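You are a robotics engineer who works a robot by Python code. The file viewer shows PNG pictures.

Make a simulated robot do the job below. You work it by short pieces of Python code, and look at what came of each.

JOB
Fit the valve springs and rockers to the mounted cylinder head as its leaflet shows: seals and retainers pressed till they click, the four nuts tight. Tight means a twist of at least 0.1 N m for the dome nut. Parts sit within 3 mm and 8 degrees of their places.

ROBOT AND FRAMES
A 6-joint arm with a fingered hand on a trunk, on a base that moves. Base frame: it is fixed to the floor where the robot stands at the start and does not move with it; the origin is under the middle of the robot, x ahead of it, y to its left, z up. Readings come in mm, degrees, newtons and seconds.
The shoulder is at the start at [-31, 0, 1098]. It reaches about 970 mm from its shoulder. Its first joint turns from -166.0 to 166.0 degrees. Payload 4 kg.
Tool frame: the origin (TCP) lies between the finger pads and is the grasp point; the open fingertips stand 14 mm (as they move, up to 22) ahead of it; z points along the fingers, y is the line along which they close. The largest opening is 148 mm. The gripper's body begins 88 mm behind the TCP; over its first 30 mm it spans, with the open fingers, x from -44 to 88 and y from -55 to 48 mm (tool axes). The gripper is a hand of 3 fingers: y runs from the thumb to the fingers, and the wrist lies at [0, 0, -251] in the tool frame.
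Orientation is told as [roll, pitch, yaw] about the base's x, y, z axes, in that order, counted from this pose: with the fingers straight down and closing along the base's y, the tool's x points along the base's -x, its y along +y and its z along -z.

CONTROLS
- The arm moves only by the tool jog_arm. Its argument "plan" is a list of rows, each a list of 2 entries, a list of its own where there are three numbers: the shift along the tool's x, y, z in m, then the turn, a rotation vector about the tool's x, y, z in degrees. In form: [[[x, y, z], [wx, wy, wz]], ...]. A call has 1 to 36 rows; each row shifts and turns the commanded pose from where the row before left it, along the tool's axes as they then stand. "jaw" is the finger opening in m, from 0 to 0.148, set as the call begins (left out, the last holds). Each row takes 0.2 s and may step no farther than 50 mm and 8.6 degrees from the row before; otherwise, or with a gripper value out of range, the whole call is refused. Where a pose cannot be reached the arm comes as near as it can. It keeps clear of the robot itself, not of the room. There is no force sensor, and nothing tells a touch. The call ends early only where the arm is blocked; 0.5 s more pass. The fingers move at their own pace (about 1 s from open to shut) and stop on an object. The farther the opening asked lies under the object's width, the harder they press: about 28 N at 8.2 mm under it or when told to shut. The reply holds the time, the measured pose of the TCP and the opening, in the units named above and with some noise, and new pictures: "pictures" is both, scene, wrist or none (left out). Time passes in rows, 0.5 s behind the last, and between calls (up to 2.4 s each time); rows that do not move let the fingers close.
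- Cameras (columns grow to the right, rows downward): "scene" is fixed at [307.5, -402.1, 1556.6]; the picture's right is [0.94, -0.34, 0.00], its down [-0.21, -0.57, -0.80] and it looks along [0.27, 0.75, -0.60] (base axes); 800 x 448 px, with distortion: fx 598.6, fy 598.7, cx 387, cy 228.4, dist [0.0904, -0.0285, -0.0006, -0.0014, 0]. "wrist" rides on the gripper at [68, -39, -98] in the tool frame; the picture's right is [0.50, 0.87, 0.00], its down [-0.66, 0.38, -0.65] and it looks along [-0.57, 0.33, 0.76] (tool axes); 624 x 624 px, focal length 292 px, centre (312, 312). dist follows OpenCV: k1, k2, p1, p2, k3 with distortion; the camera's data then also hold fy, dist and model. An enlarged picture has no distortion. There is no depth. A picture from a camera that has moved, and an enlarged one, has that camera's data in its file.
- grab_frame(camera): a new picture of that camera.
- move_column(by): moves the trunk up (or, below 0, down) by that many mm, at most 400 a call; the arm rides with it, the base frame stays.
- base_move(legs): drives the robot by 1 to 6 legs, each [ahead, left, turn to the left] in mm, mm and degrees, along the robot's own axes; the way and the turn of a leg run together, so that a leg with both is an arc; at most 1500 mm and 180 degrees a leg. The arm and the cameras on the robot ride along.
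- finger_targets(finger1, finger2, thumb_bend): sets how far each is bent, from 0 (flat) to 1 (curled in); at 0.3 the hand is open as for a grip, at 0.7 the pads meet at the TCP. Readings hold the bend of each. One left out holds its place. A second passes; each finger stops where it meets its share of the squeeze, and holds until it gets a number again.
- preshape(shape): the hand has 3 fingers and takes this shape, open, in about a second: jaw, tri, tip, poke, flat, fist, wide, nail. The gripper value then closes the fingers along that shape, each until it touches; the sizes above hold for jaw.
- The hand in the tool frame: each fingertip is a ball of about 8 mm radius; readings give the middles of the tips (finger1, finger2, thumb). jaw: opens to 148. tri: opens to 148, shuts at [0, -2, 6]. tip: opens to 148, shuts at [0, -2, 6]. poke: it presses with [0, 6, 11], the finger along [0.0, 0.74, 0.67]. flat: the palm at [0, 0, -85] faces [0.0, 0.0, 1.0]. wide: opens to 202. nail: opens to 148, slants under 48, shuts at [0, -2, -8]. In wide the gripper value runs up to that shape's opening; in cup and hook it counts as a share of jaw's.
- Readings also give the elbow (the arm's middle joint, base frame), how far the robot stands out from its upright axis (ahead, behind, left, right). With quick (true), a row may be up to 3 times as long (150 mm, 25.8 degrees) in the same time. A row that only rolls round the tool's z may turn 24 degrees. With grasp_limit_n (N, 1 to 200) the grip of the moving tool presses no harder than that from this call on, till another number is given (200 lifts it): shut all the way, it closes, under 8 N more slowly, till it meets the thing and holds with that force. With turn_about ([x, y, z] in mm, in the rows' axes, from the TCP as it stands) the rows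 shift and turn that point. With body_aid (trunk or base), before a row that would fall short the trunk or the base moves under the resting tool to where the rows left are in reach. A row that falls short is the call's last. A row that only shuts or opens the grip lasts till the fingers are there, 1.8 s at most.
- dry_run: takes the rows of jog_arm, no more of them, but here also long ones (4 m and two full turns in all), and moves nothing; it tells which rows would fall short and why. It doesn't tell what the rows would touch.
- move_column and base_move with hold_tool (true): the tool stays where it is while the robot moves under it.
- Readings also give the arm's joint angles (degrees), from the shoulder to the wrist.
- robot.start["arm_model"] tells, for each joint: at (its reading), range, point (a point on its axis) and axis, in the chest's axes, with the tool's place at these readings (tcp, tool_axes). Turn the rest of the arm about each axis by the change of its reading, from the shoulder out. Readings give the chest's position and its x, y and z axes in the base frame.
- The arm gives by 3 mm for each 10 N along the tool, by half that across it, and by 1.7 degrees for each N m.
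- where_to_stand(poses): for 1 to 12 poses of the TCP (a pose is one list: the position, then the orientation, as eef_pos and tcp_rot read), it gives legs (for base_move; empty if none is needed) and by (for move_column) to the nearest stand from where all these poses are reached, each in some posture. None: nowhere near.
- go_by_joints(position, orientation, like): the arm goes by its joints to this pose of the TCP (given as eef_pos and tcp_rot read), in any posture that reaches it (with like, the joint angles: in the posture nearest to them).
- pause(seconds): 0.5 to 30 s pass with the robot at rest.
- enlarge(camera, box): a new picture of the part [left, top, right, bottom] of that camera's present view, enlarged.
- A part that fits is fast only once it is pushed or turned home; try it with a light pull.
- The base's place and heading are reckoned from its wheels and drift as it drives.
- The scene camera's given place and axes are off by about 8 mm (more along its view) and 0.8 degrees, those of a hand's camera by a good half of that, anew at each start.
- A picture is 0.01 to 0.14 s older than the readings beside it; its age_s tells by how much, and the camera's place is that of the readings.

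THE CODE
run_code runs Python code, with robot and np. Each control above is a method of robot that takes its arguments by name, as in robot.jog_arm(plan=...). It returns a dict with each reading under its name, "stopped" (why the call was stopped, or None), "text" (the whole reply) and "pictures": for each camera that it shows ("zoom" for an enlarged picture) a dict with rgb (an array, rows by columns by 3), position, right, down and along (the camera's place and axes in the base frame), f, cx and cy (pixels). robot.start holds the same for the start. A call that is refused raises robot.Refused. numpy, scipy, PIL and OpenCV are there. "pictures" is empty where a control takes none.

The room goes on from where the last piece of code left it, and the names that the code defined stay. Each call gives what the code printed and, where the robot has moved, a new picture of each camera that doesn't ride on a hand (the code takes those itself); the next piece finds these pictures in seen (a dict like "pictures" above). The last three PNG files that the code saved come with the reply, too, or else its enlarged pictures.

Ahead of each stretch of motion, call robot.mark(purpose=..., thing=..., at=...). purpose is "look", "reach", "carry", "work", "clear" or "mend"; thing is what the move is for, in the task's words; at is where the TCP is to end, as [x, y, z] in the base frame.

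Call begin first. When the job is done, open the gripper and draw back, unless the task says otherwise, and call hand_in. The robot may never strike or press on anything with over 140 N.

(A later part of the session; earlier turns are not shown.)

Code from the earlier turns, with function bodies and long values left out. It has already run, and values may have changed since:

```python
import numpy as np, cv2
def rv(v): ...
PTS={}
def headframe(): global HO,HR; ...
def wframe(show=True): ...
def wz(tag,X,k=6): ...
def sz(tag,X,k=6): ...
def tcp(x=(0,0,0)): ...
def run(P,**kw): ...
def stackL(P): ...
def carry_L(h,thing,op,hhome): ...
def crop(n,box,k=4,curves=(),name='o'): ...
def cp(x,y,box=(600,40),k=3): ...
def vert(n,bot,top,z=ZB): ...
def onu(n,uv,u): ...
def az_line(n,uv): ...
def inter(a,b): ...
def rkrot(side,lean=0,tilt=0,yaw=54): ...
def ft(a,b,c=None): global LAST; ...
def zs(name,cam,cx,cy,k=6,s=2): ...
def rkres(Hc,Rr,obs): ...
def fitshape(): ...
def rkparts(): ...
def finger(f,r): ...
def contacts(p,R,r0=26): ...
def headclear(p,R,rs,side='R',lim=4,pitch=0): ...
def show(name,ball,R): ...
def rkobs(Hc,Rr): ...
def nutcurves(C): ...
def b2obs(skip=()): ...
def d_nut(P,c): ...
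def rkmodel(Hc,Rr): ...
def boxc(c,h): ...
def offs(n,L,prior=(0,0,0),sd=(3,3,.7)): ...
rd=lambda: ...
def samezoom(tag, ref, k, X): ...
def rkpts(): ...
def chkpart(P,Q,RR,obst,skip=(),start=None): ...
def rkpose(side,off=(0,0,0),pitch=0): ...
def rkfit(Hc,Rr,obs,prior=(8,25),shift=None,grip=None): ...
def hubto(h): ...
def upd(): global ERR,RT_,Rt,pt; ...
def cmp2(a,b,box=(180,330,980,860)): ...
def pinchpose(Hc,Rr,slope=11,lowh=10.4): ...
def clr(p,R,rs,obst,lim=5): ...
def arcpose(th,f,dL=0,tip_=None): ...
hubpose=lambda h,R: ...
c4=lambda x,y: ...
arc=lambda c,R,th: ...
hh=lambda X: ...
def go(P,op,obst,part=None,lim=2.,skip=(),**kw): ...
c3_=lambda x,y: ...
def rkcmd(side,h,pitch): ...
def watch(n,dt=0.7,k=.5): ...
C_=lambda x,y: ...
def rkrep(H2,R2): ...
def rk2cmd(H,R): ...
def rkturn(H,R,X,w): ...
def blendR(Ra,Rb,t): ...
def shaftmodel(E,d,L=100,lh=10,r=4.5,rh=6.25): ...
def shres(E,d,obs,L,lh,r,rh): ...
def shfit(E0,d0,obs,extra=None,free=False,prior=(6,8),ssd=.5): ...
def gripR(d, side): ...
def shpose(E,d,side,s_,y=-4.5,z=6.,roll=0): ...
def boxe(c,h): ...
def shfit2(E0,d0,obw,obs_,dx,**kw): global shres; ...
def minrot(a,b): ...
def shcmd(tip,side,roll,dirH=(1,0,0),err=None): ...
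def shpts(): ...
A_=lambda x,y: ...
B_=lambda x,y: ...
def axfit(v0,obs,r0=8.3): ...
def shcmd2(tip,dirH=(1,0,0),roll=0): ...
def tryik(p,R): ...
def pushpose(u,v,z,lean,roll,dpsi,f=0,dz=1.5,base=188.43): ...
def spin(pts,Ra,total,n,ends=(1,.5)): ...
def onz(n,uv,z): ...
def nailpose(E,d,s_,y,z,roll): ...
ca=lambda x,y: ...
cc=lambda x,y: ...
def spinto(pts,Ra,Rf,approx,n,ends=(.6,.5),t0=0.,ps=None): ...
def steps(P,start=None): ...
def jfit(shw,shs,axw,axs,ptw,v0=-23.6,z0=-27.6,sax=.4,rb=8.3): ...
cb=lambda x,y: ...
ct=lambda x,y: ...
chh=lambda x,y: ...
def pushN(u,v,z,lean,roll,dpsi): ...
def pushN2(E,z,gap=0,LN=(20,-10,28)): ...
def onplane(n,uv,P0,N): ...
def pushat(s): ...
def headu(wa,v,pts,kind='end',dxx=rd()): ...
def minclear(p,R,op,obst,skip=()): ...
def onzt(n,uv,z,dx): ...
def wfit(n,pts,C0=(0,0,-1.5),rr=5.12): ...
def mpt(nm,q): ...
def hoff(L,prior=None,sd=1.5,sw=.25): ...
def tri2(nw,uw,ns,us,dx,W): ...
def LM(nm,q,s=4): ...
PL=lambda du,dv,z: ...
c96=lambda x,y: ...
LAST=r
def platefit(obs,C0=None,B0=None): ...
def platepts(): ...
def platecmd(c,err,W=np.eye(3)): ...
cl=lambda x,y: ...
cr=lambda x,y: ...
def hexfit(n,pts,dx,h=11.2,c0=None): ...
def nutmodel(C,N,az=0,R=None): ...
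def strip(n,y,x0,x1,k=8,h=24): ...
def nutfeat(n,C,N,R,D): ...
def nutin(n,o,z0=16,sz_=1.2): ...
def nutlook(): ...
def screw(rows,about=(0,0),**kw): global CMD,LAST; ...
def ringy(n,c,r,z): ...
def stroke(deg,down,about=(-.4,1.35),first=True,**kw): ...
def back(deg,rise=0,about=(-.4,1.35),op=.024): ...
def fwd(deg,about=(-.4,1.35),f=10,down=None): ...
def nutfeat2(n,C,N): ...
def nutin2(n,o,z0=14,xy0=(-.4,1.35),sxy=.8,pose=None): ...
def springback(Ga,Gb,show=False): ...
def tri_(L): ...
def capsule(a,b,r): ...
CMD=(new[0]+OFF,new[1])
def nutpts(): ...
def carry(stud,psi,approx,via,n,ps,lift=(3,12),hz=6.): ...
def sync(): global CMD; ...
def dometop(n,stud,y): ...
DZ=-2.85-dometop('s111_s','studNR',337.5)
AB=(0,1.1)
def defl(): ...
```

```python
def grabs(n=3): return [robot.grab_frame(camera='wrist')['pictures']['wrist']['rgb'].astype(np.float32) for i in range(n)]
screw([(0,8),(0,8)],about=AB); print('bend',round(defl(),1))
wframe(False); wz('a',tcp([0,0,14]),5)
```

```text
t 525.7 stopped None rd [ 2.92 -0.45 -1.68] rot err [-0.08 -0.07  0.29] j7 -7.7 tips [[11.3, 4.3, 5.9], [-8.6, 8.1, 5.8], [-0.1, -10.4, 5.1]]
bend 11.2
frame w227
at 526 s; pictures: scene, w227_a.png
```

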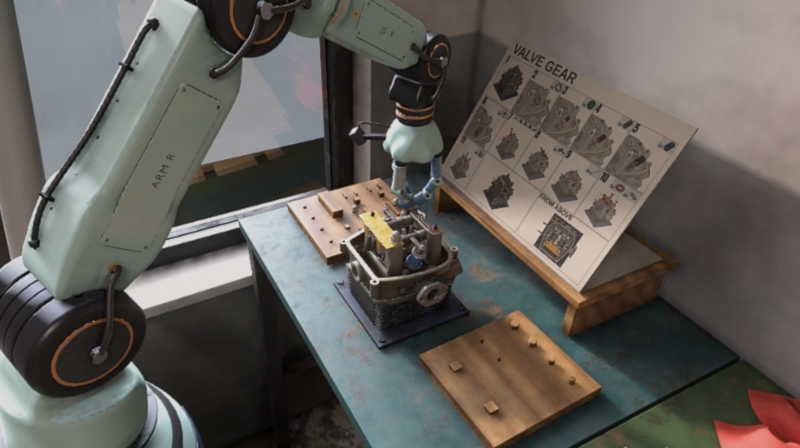

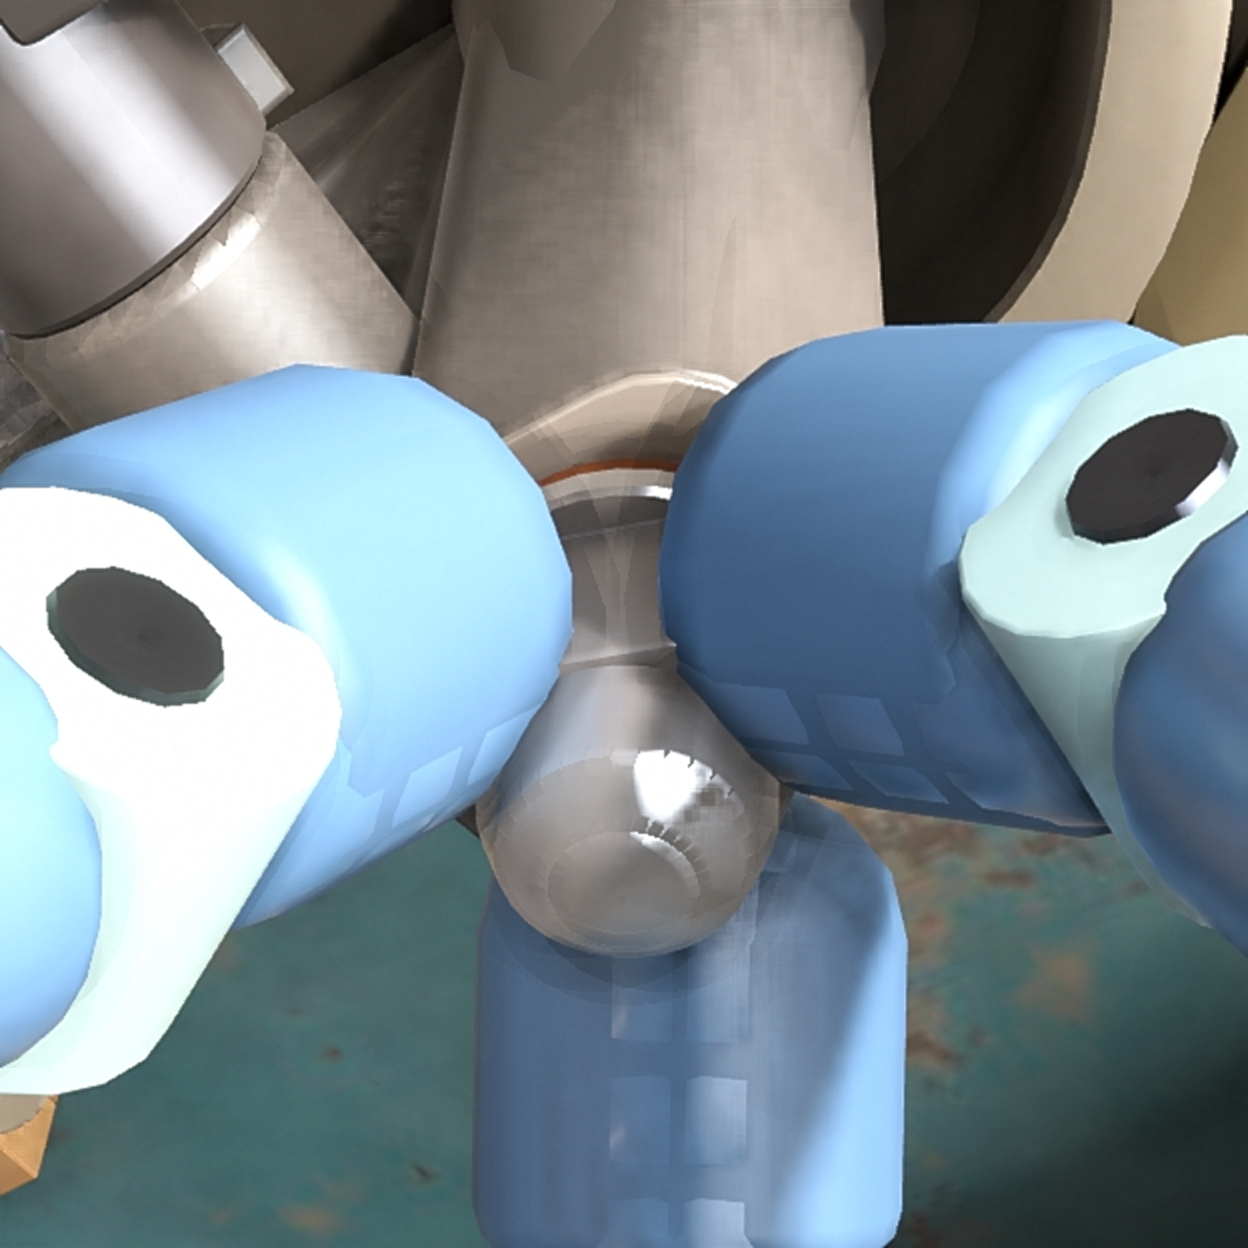

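```python
screw([(0,7),(0,7)],about=AB); print('bend',round(defl(),1))
wframe(False); wz('a',tcp([0,0,14]),5); G1=grabs()
```

```text
t 526.6 stopped None rd [ 2.89 -0.88 -1.78] rot err [-0.07  0.32  0.19] j7 5.9 tips [[11.3, 4.3, 5.9], [-8.5, 8.3, 4.7], [-0.1, -10.4, 5.1]]
bend 11.7
frame w228
at 527 s; pictures: scene, w228_a.png
```

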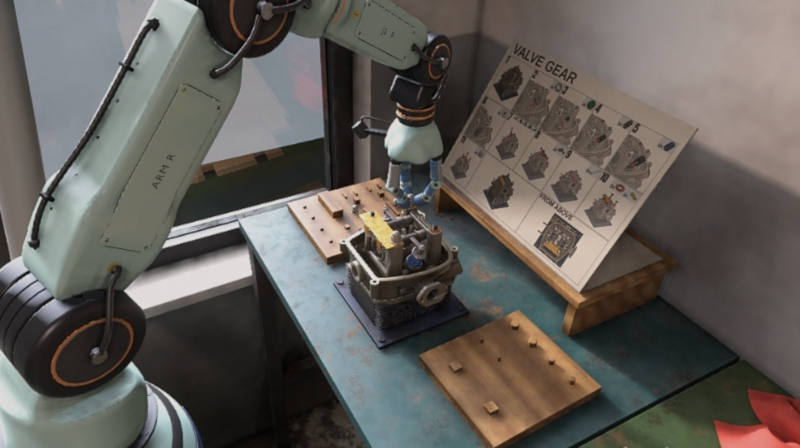

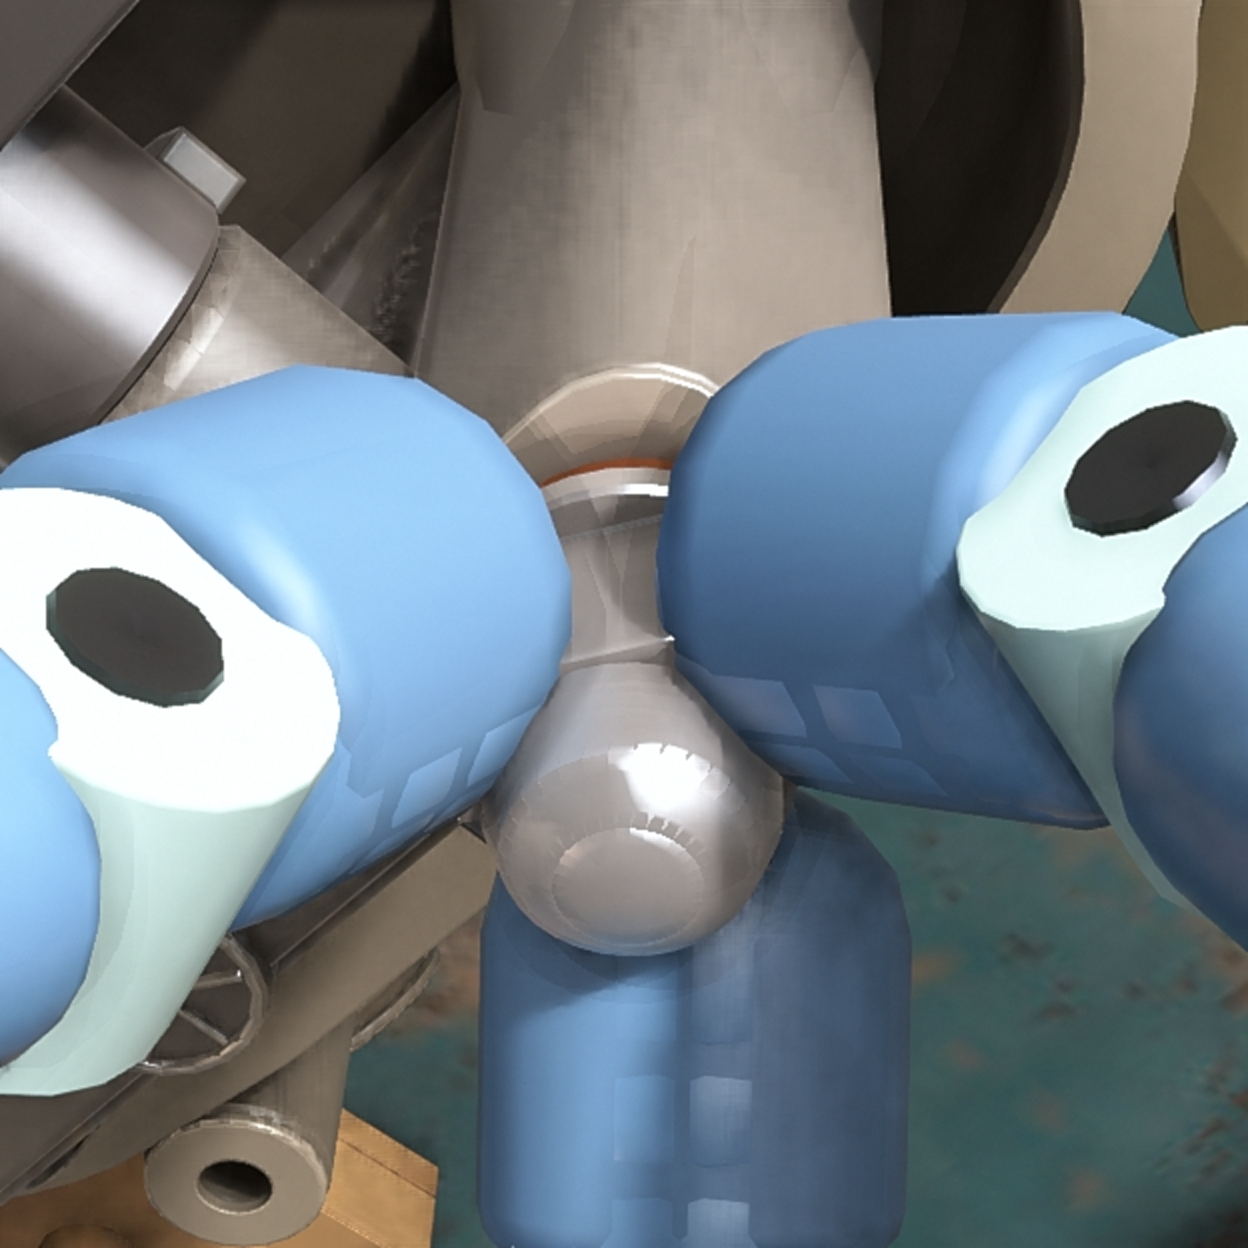

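```python
screw([(0,6),(0,6)],about=AB); print('bend',round(defl(),1))
wframe(False); wz('a',tcp([0,0,14]),5); G0=G1; G1=grabs()
```

```text
t 527.4 stopped None rd [ 2.75 -0.98 -1.68] rot err [-0.27  0.01  0.09] j7 18.2 tips [[11.3, 4.3, 5.9], [-7.8, 8.4, 4.6], [-0.1, -10.4, 5.1]]
bend 13.1
frame w229
at 527 s; pictures: scene, w229_a.png
```

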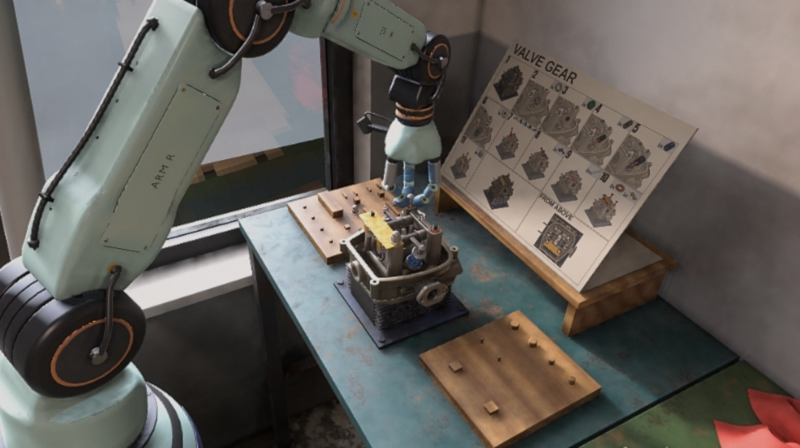

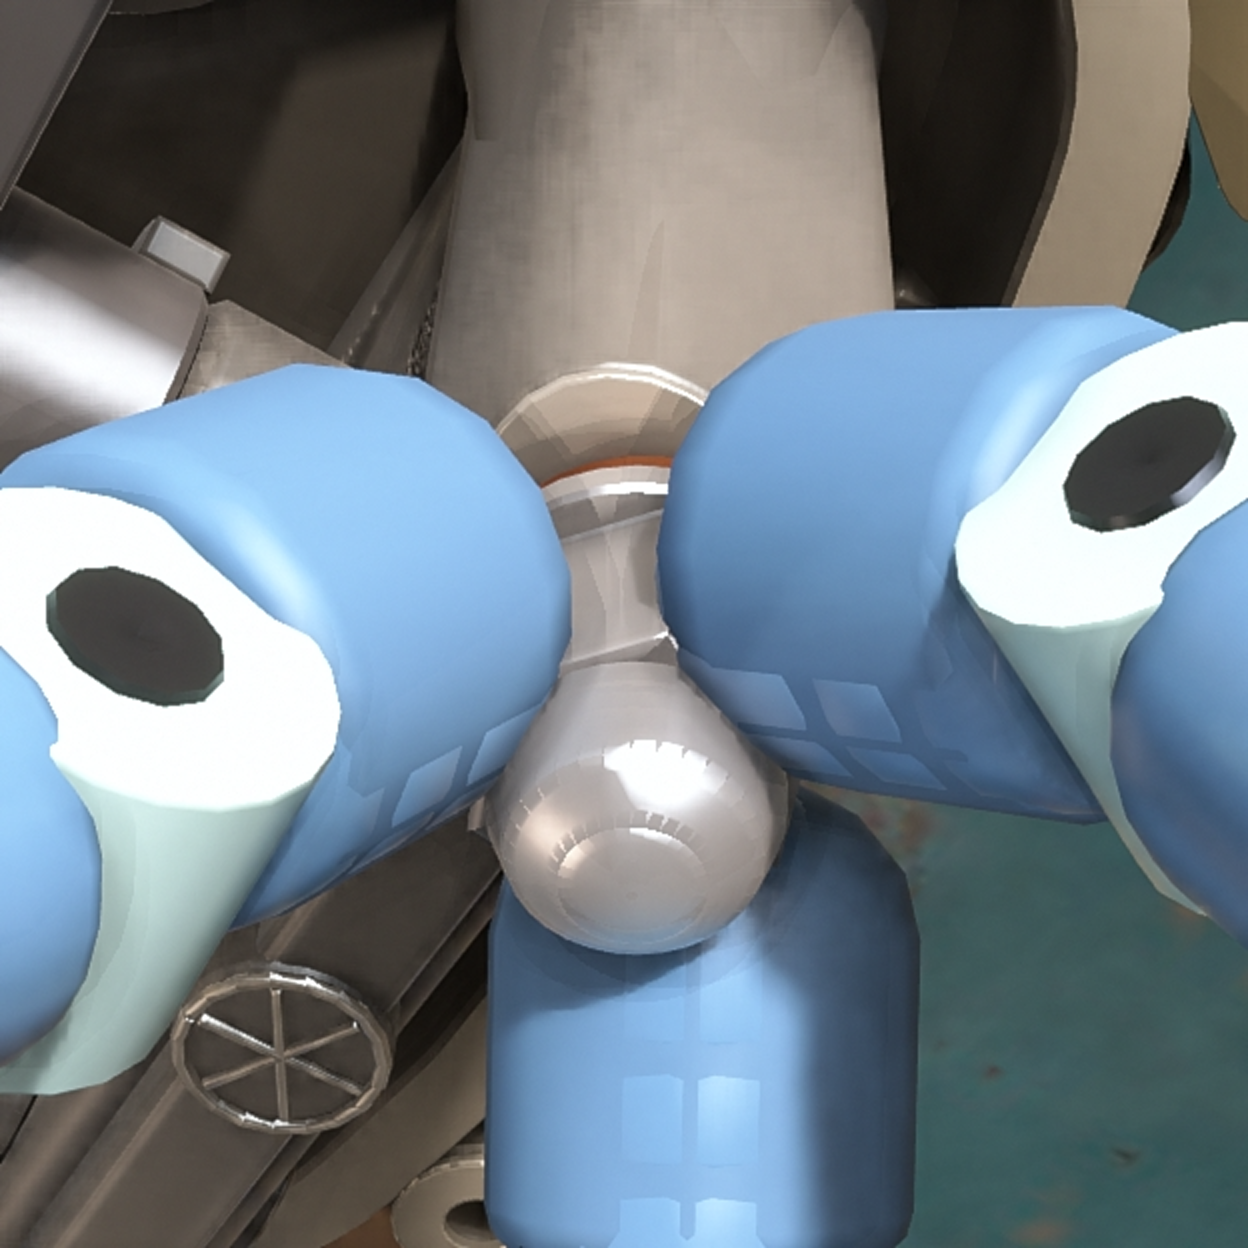

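```python
screw([(0,0)],about=AB,jaw=0.025)
G2=grabs()
np.set_printoptions(precision=3); springback(G1,G2); np.set_printoptions(precision=2)
wframe(False); wz('a',tcp([0,0,14]),5); sz('s',PTS['studFL']+[0,0,8],6)
```

```text
t 528.4 stopped None rd [-1.02  0.18 -1.18] rot err [-0.17  0.01  0.19] j7 18.3 tips [[18.0, 10.2, 5.5], [-18.0, 11.1, 4.4], [-0.1, -19.5, 6.2]]
438 points; turn of the hand on release (tool axes, deg) [ 0.093 -0.018  0.059] sd [0.005 0.003 0.005] median res 0.056
frame w230
s130_s
at 528 s; pictures: scene, w230_a.png, s130_s.png
```

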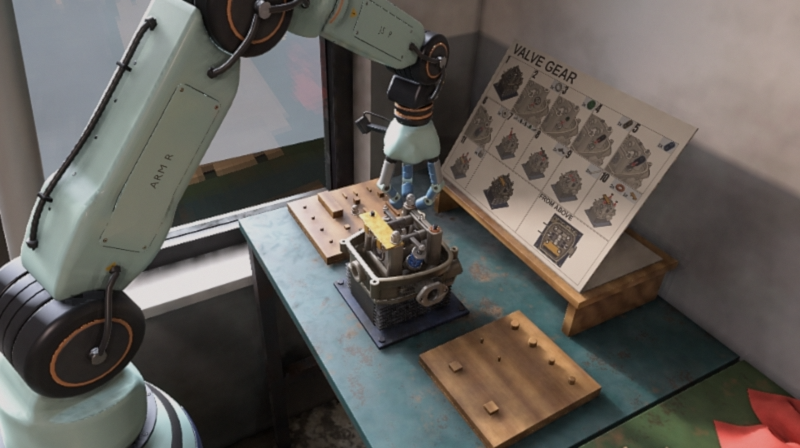

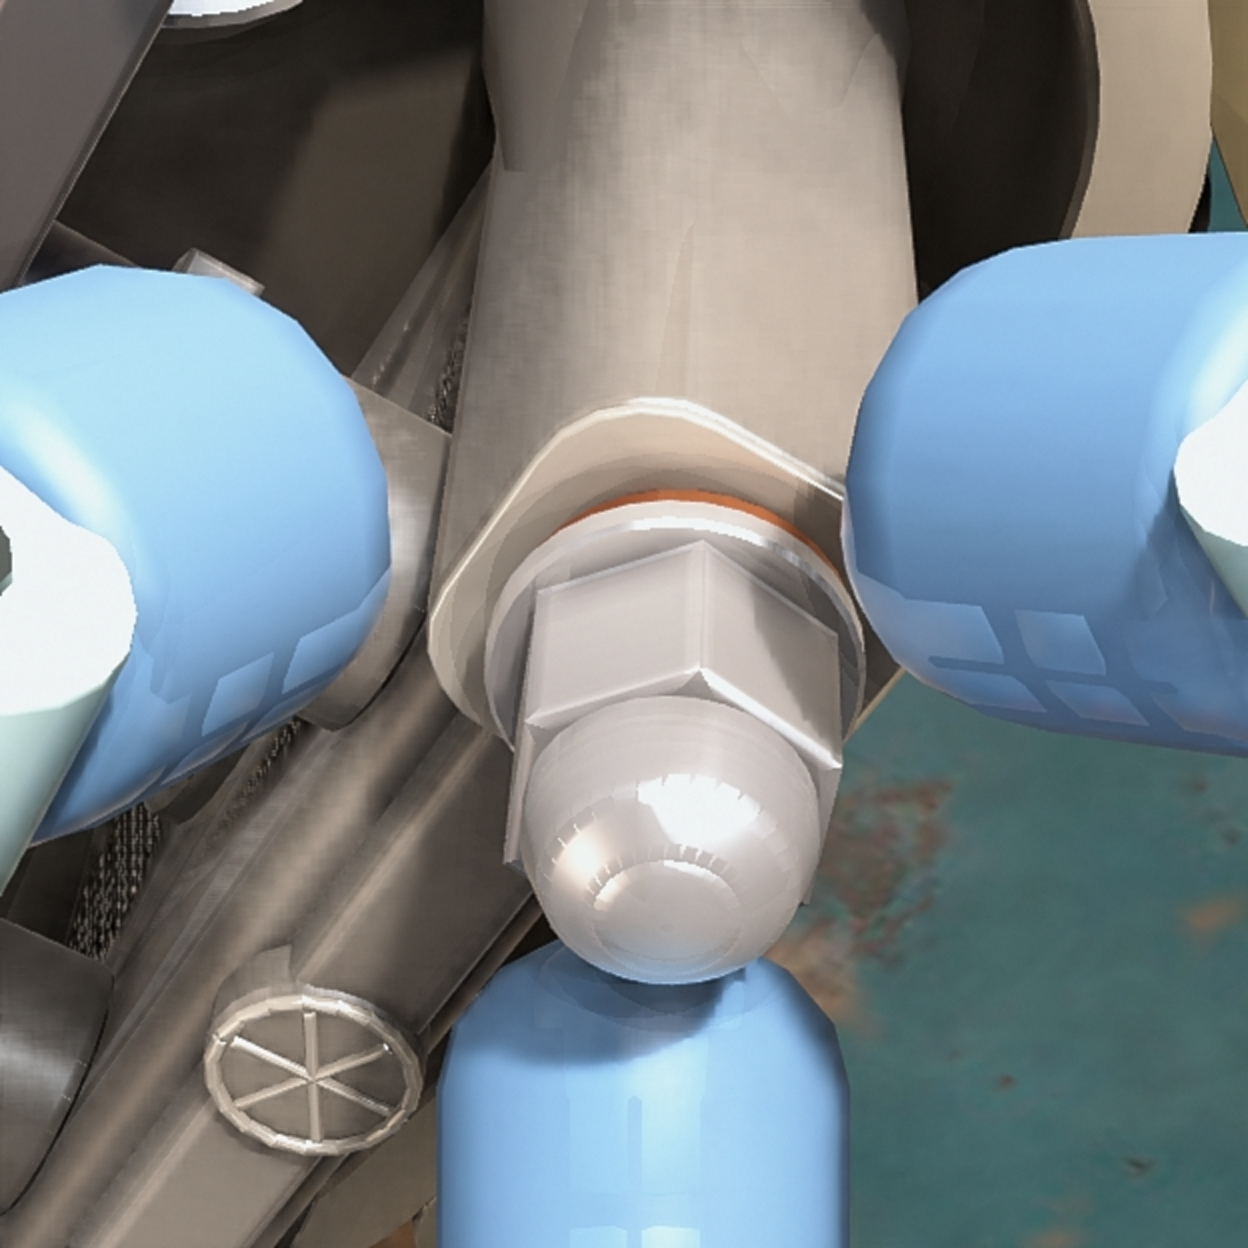

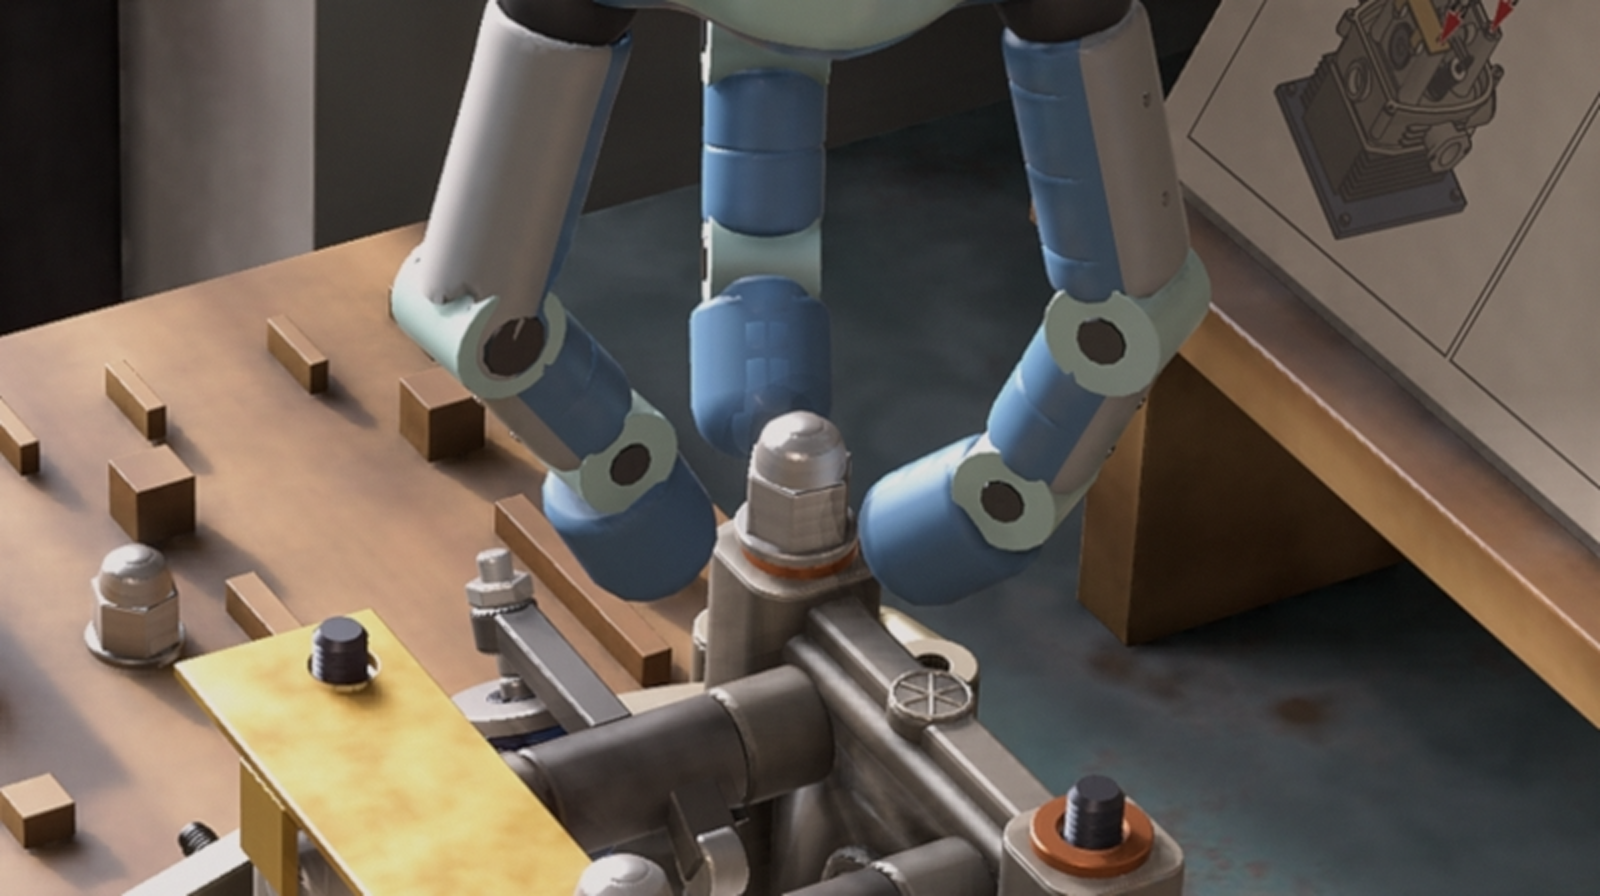

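```python
sync()
robot.mark(purpose='work',thing='second dome nut',at=CMD[0].round(1).tolist())
d=HR@np.array([1.8,.3,.6]); p,R=CMD
def about_pose(p,R,a,about=AB):
    c=np.array([about[0],about[1],0.]); R2=R@rv([0,0,a]); return p+R@c-R2@c,R2
P=[about_pose(p+d*t,R,20*t) for t in (1/3,2/3,1)]
run(P); print((rd()@HR).round(2))
wframe(False); wz('b',tcp([0,0,14]),5)
screw([(0,0),(0,10),(0,15),(0,15)],about=AB,jaw=0,grasp_limit_n=200); print('bend',round(defl(),1))
wframe(False); wz('a',tcp([0,0,14]),5); G1=grabs()
```

```text
drift [ 0.02 -0.07 -0.14] CMD [34.78 41.76  8.43]
t 529.4 pos [655.6 378.9 991. ] rot [0.1, 0.0, -98.1] grip 26.3 | meas-cmd (tool) [-0.89 -0.97  1.33] [-0.06  0.    0.1 ] stopped None
[-0.05  0.26 -1.14]
frame w231
t 531.5 stopped None rd [-1.46  0.   -1.64] rot err [ 0.03 -0.22 -0.  ] j7 78.2 tips [[13.0, 0.8, 5.4], [-6.7, 9.1, 4.2], [-0.4, -9.8, 3.9]]
bend 25.1
frame w232
at 531 s; pictures: scene, w231_b.png, w232_a.png
```

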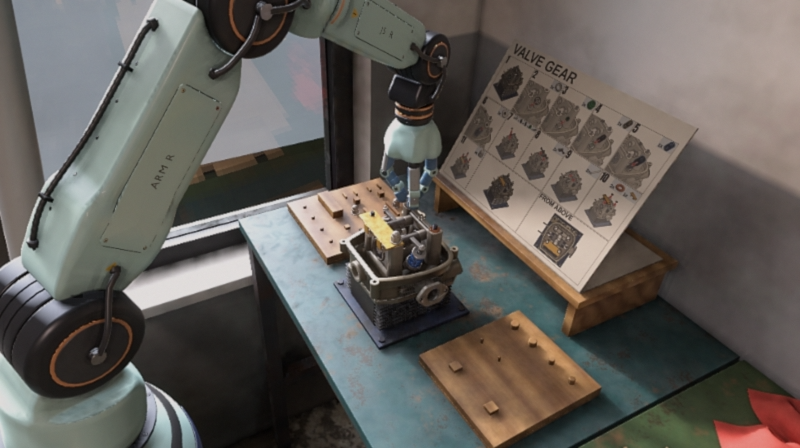

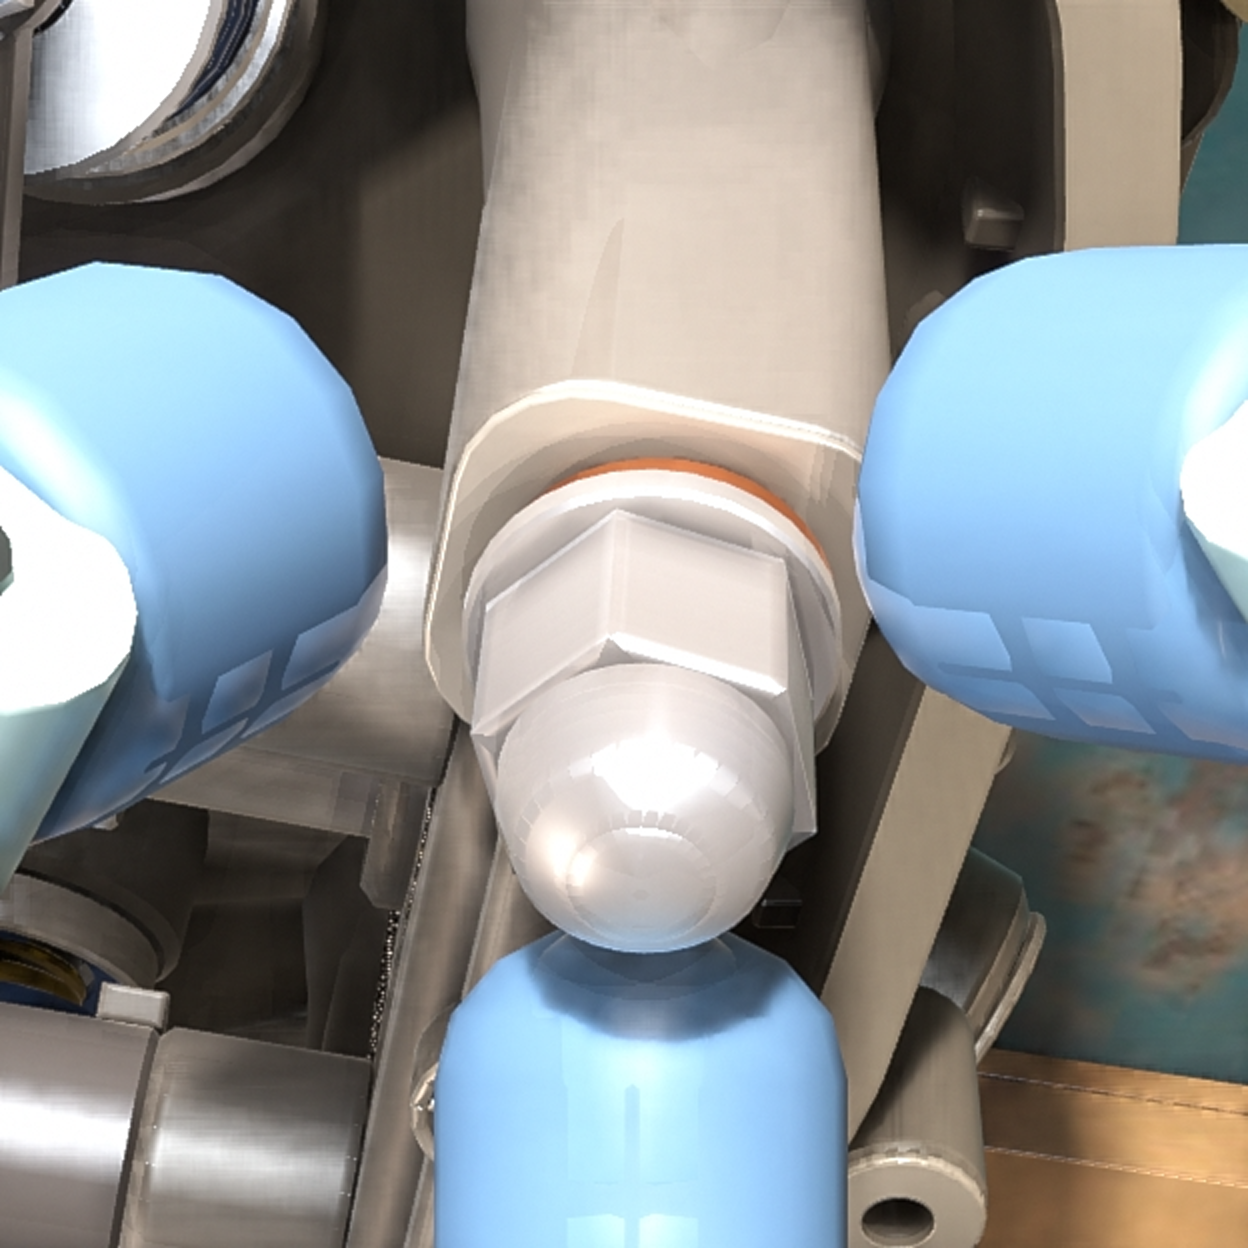

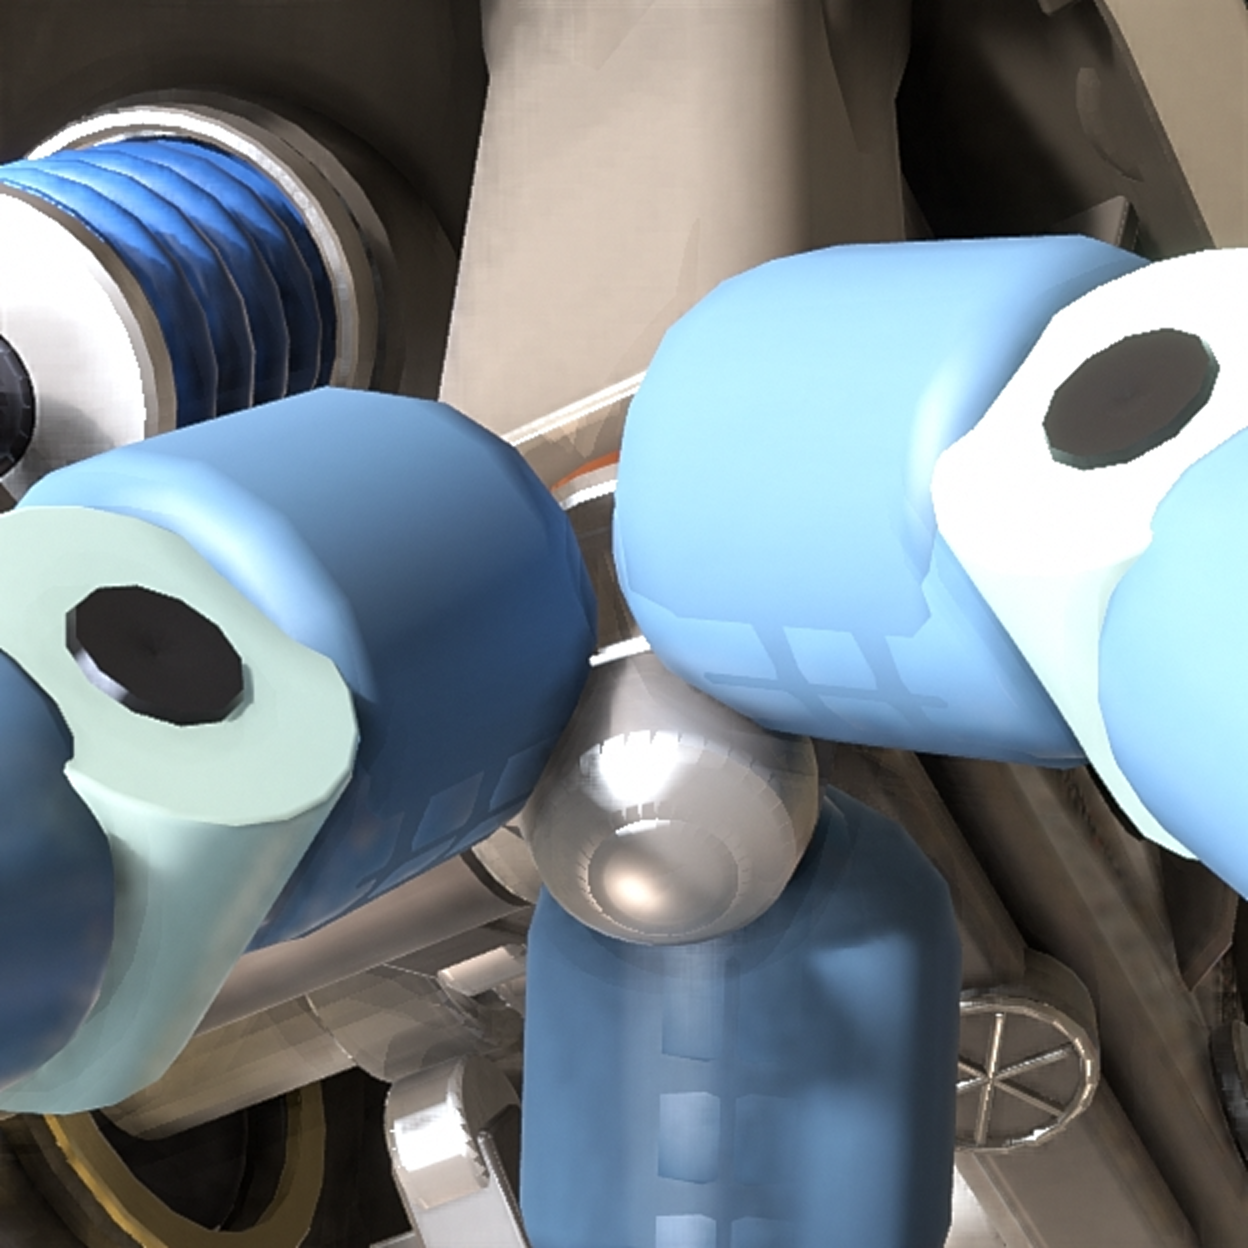

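```python
screw([(0,0)],about=AB,jaw=0.025)
G2=grabs()
np.set_printoptions(precision=3); springback(G1,G2); np.set_printoptions(precision=2)
wframe(False); wz('a',tcp([0,0,14]),5)
SB=[(G1,G2)]
```

```text
t 532.8 stopped None rd [ 0.27  0.05 -0.14] rot err [ 0.03 -0.22 -0.  ] j7 78.3 tips [[17.6, 9.8, 6.0], [-17.5, 9.9, 6.2], [-0.9, -19.7, 6.4]]
440 points; turn of the hand on release (tool axes, deg) [-0.017  0.018  0.013] sd [0.003 0.004 0.004] median res 0.062
frame w233
at 533 s; pictures: scene, w233_a.png
```

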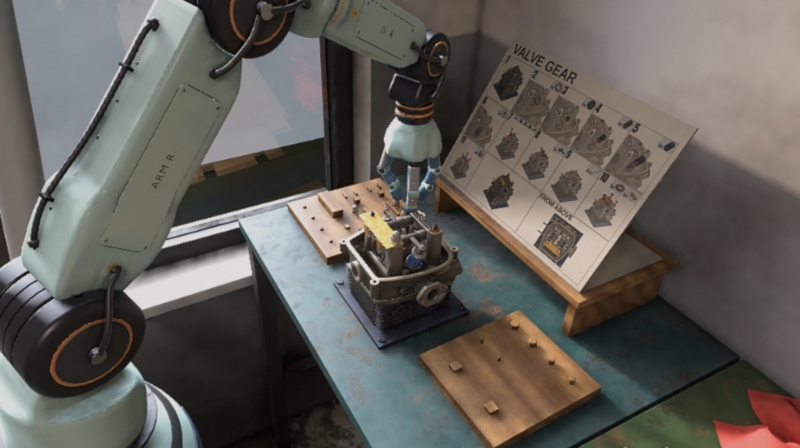

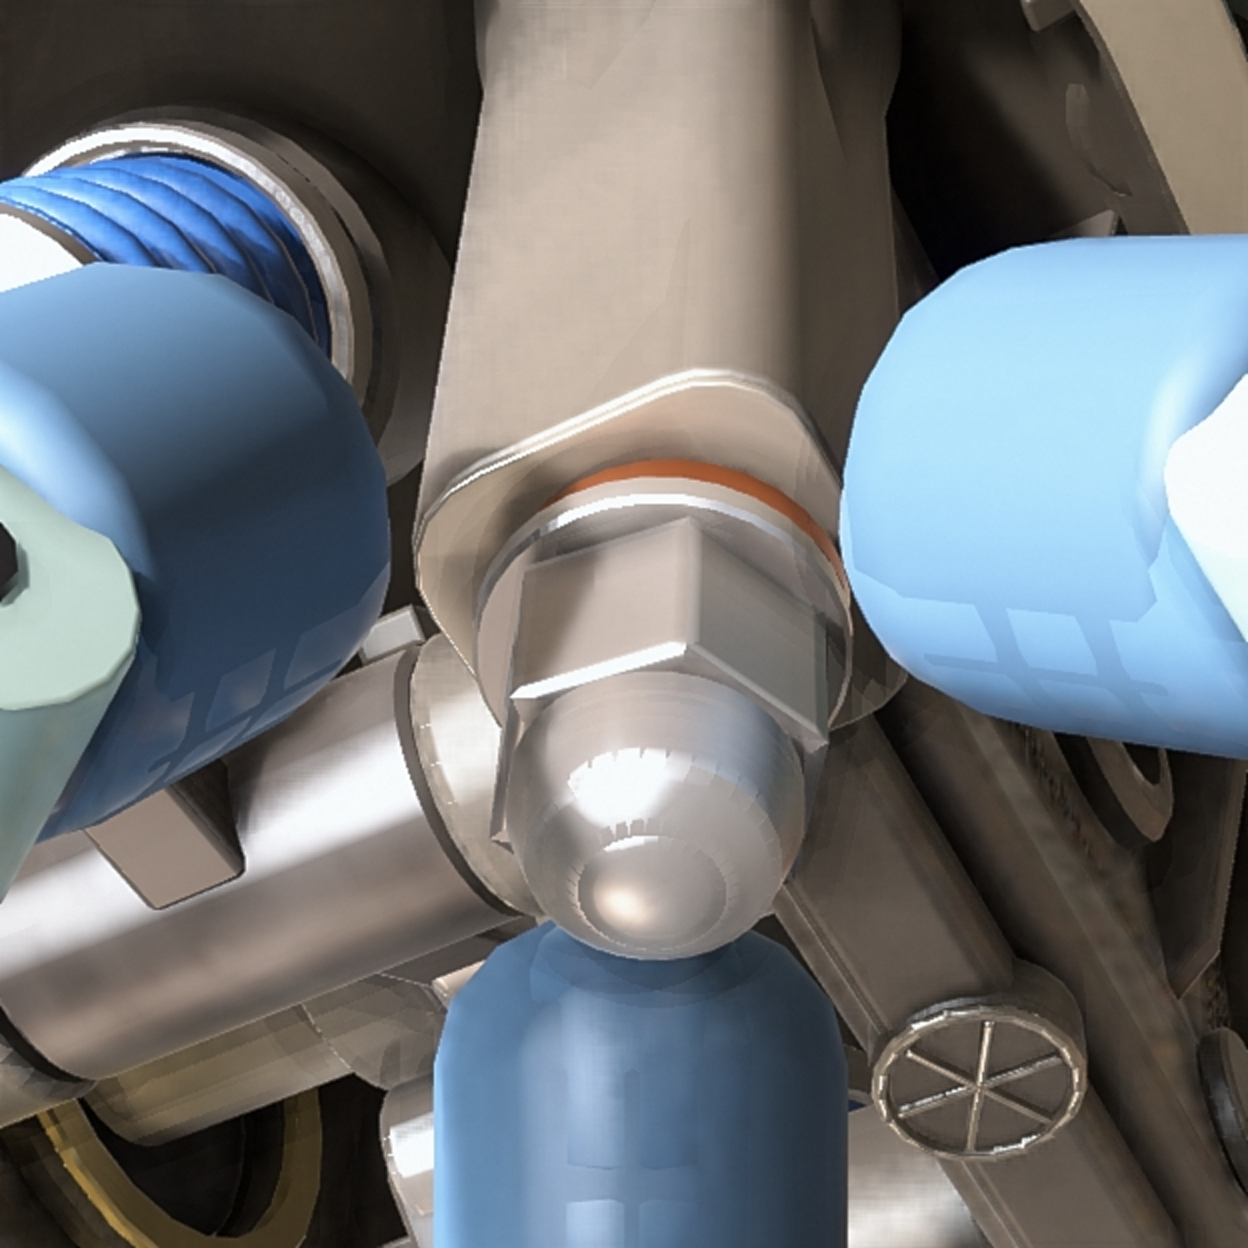

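```python
screw([(0,-10)],about=AB)
wframe(False); wz('b',tcp([0,0,14]),5)
screw([(0,0)],about=AB,jaw=0,grasp_limit_n=200); print('bend',round(defl(),1))
wframe(False); wz('c',tcp([0,0,14]),5)
def heave(deg,push,n=2):
    p,R=CMD; P=[]
    for i in range(1,n+1):
        q,R2=about_pose(p,R,deg*i/n); P.append((q+R2[:,0]*push*i/n,R2))
    run(P); print('rd (tool)',(rd()@CMD[1]).round(2),'bend',round(defl(),1),LAST['fingertips'])
heave(8,3)
wframe(False); wz('a',tcp([0,0,14]),5); G1=grabs()
```

```text
t 533.4 stopped None rd [ 0.42  0.17 -0.24] rot err [ 0.04 -0.12  0.1 ] j7 68.5 tips [[17.6, 9.8, 6.0], [-17.5, 9.9, 6.2], [-0.9, -19.7, 6.4]]
frame w234
t 535.3 stopped None rd [-1.18  0.3  -1.14] rot err [ 0.04 -0.22  0.1 ] j7 68.5 tips [[10.7, 5.8, 6.2], [-11.1, 8.9, 5.0], [-0.1, -9.7, 5.4]]
bend 5.1
frame w235
t 536.0 pos [655.2 379.7 991.2] rot [-0.1, -0.2, -135.6] grip 9.8 | meas-cmd (tool) [-4.71 -0.84  1.13] [ 0.13 -0.22 -0.4 ] stopped None
rd (tool) [-3.3  -0.86  0.94] bend 9.0 [[11.1, 3.9, 6.2], [-11.1, 8.5, 6.5], [-0.1, -9.7, 5.4]]
frame w236
at 536 s; pictures: scene, w234_b.png, w235_c.png, w236_a.png
```

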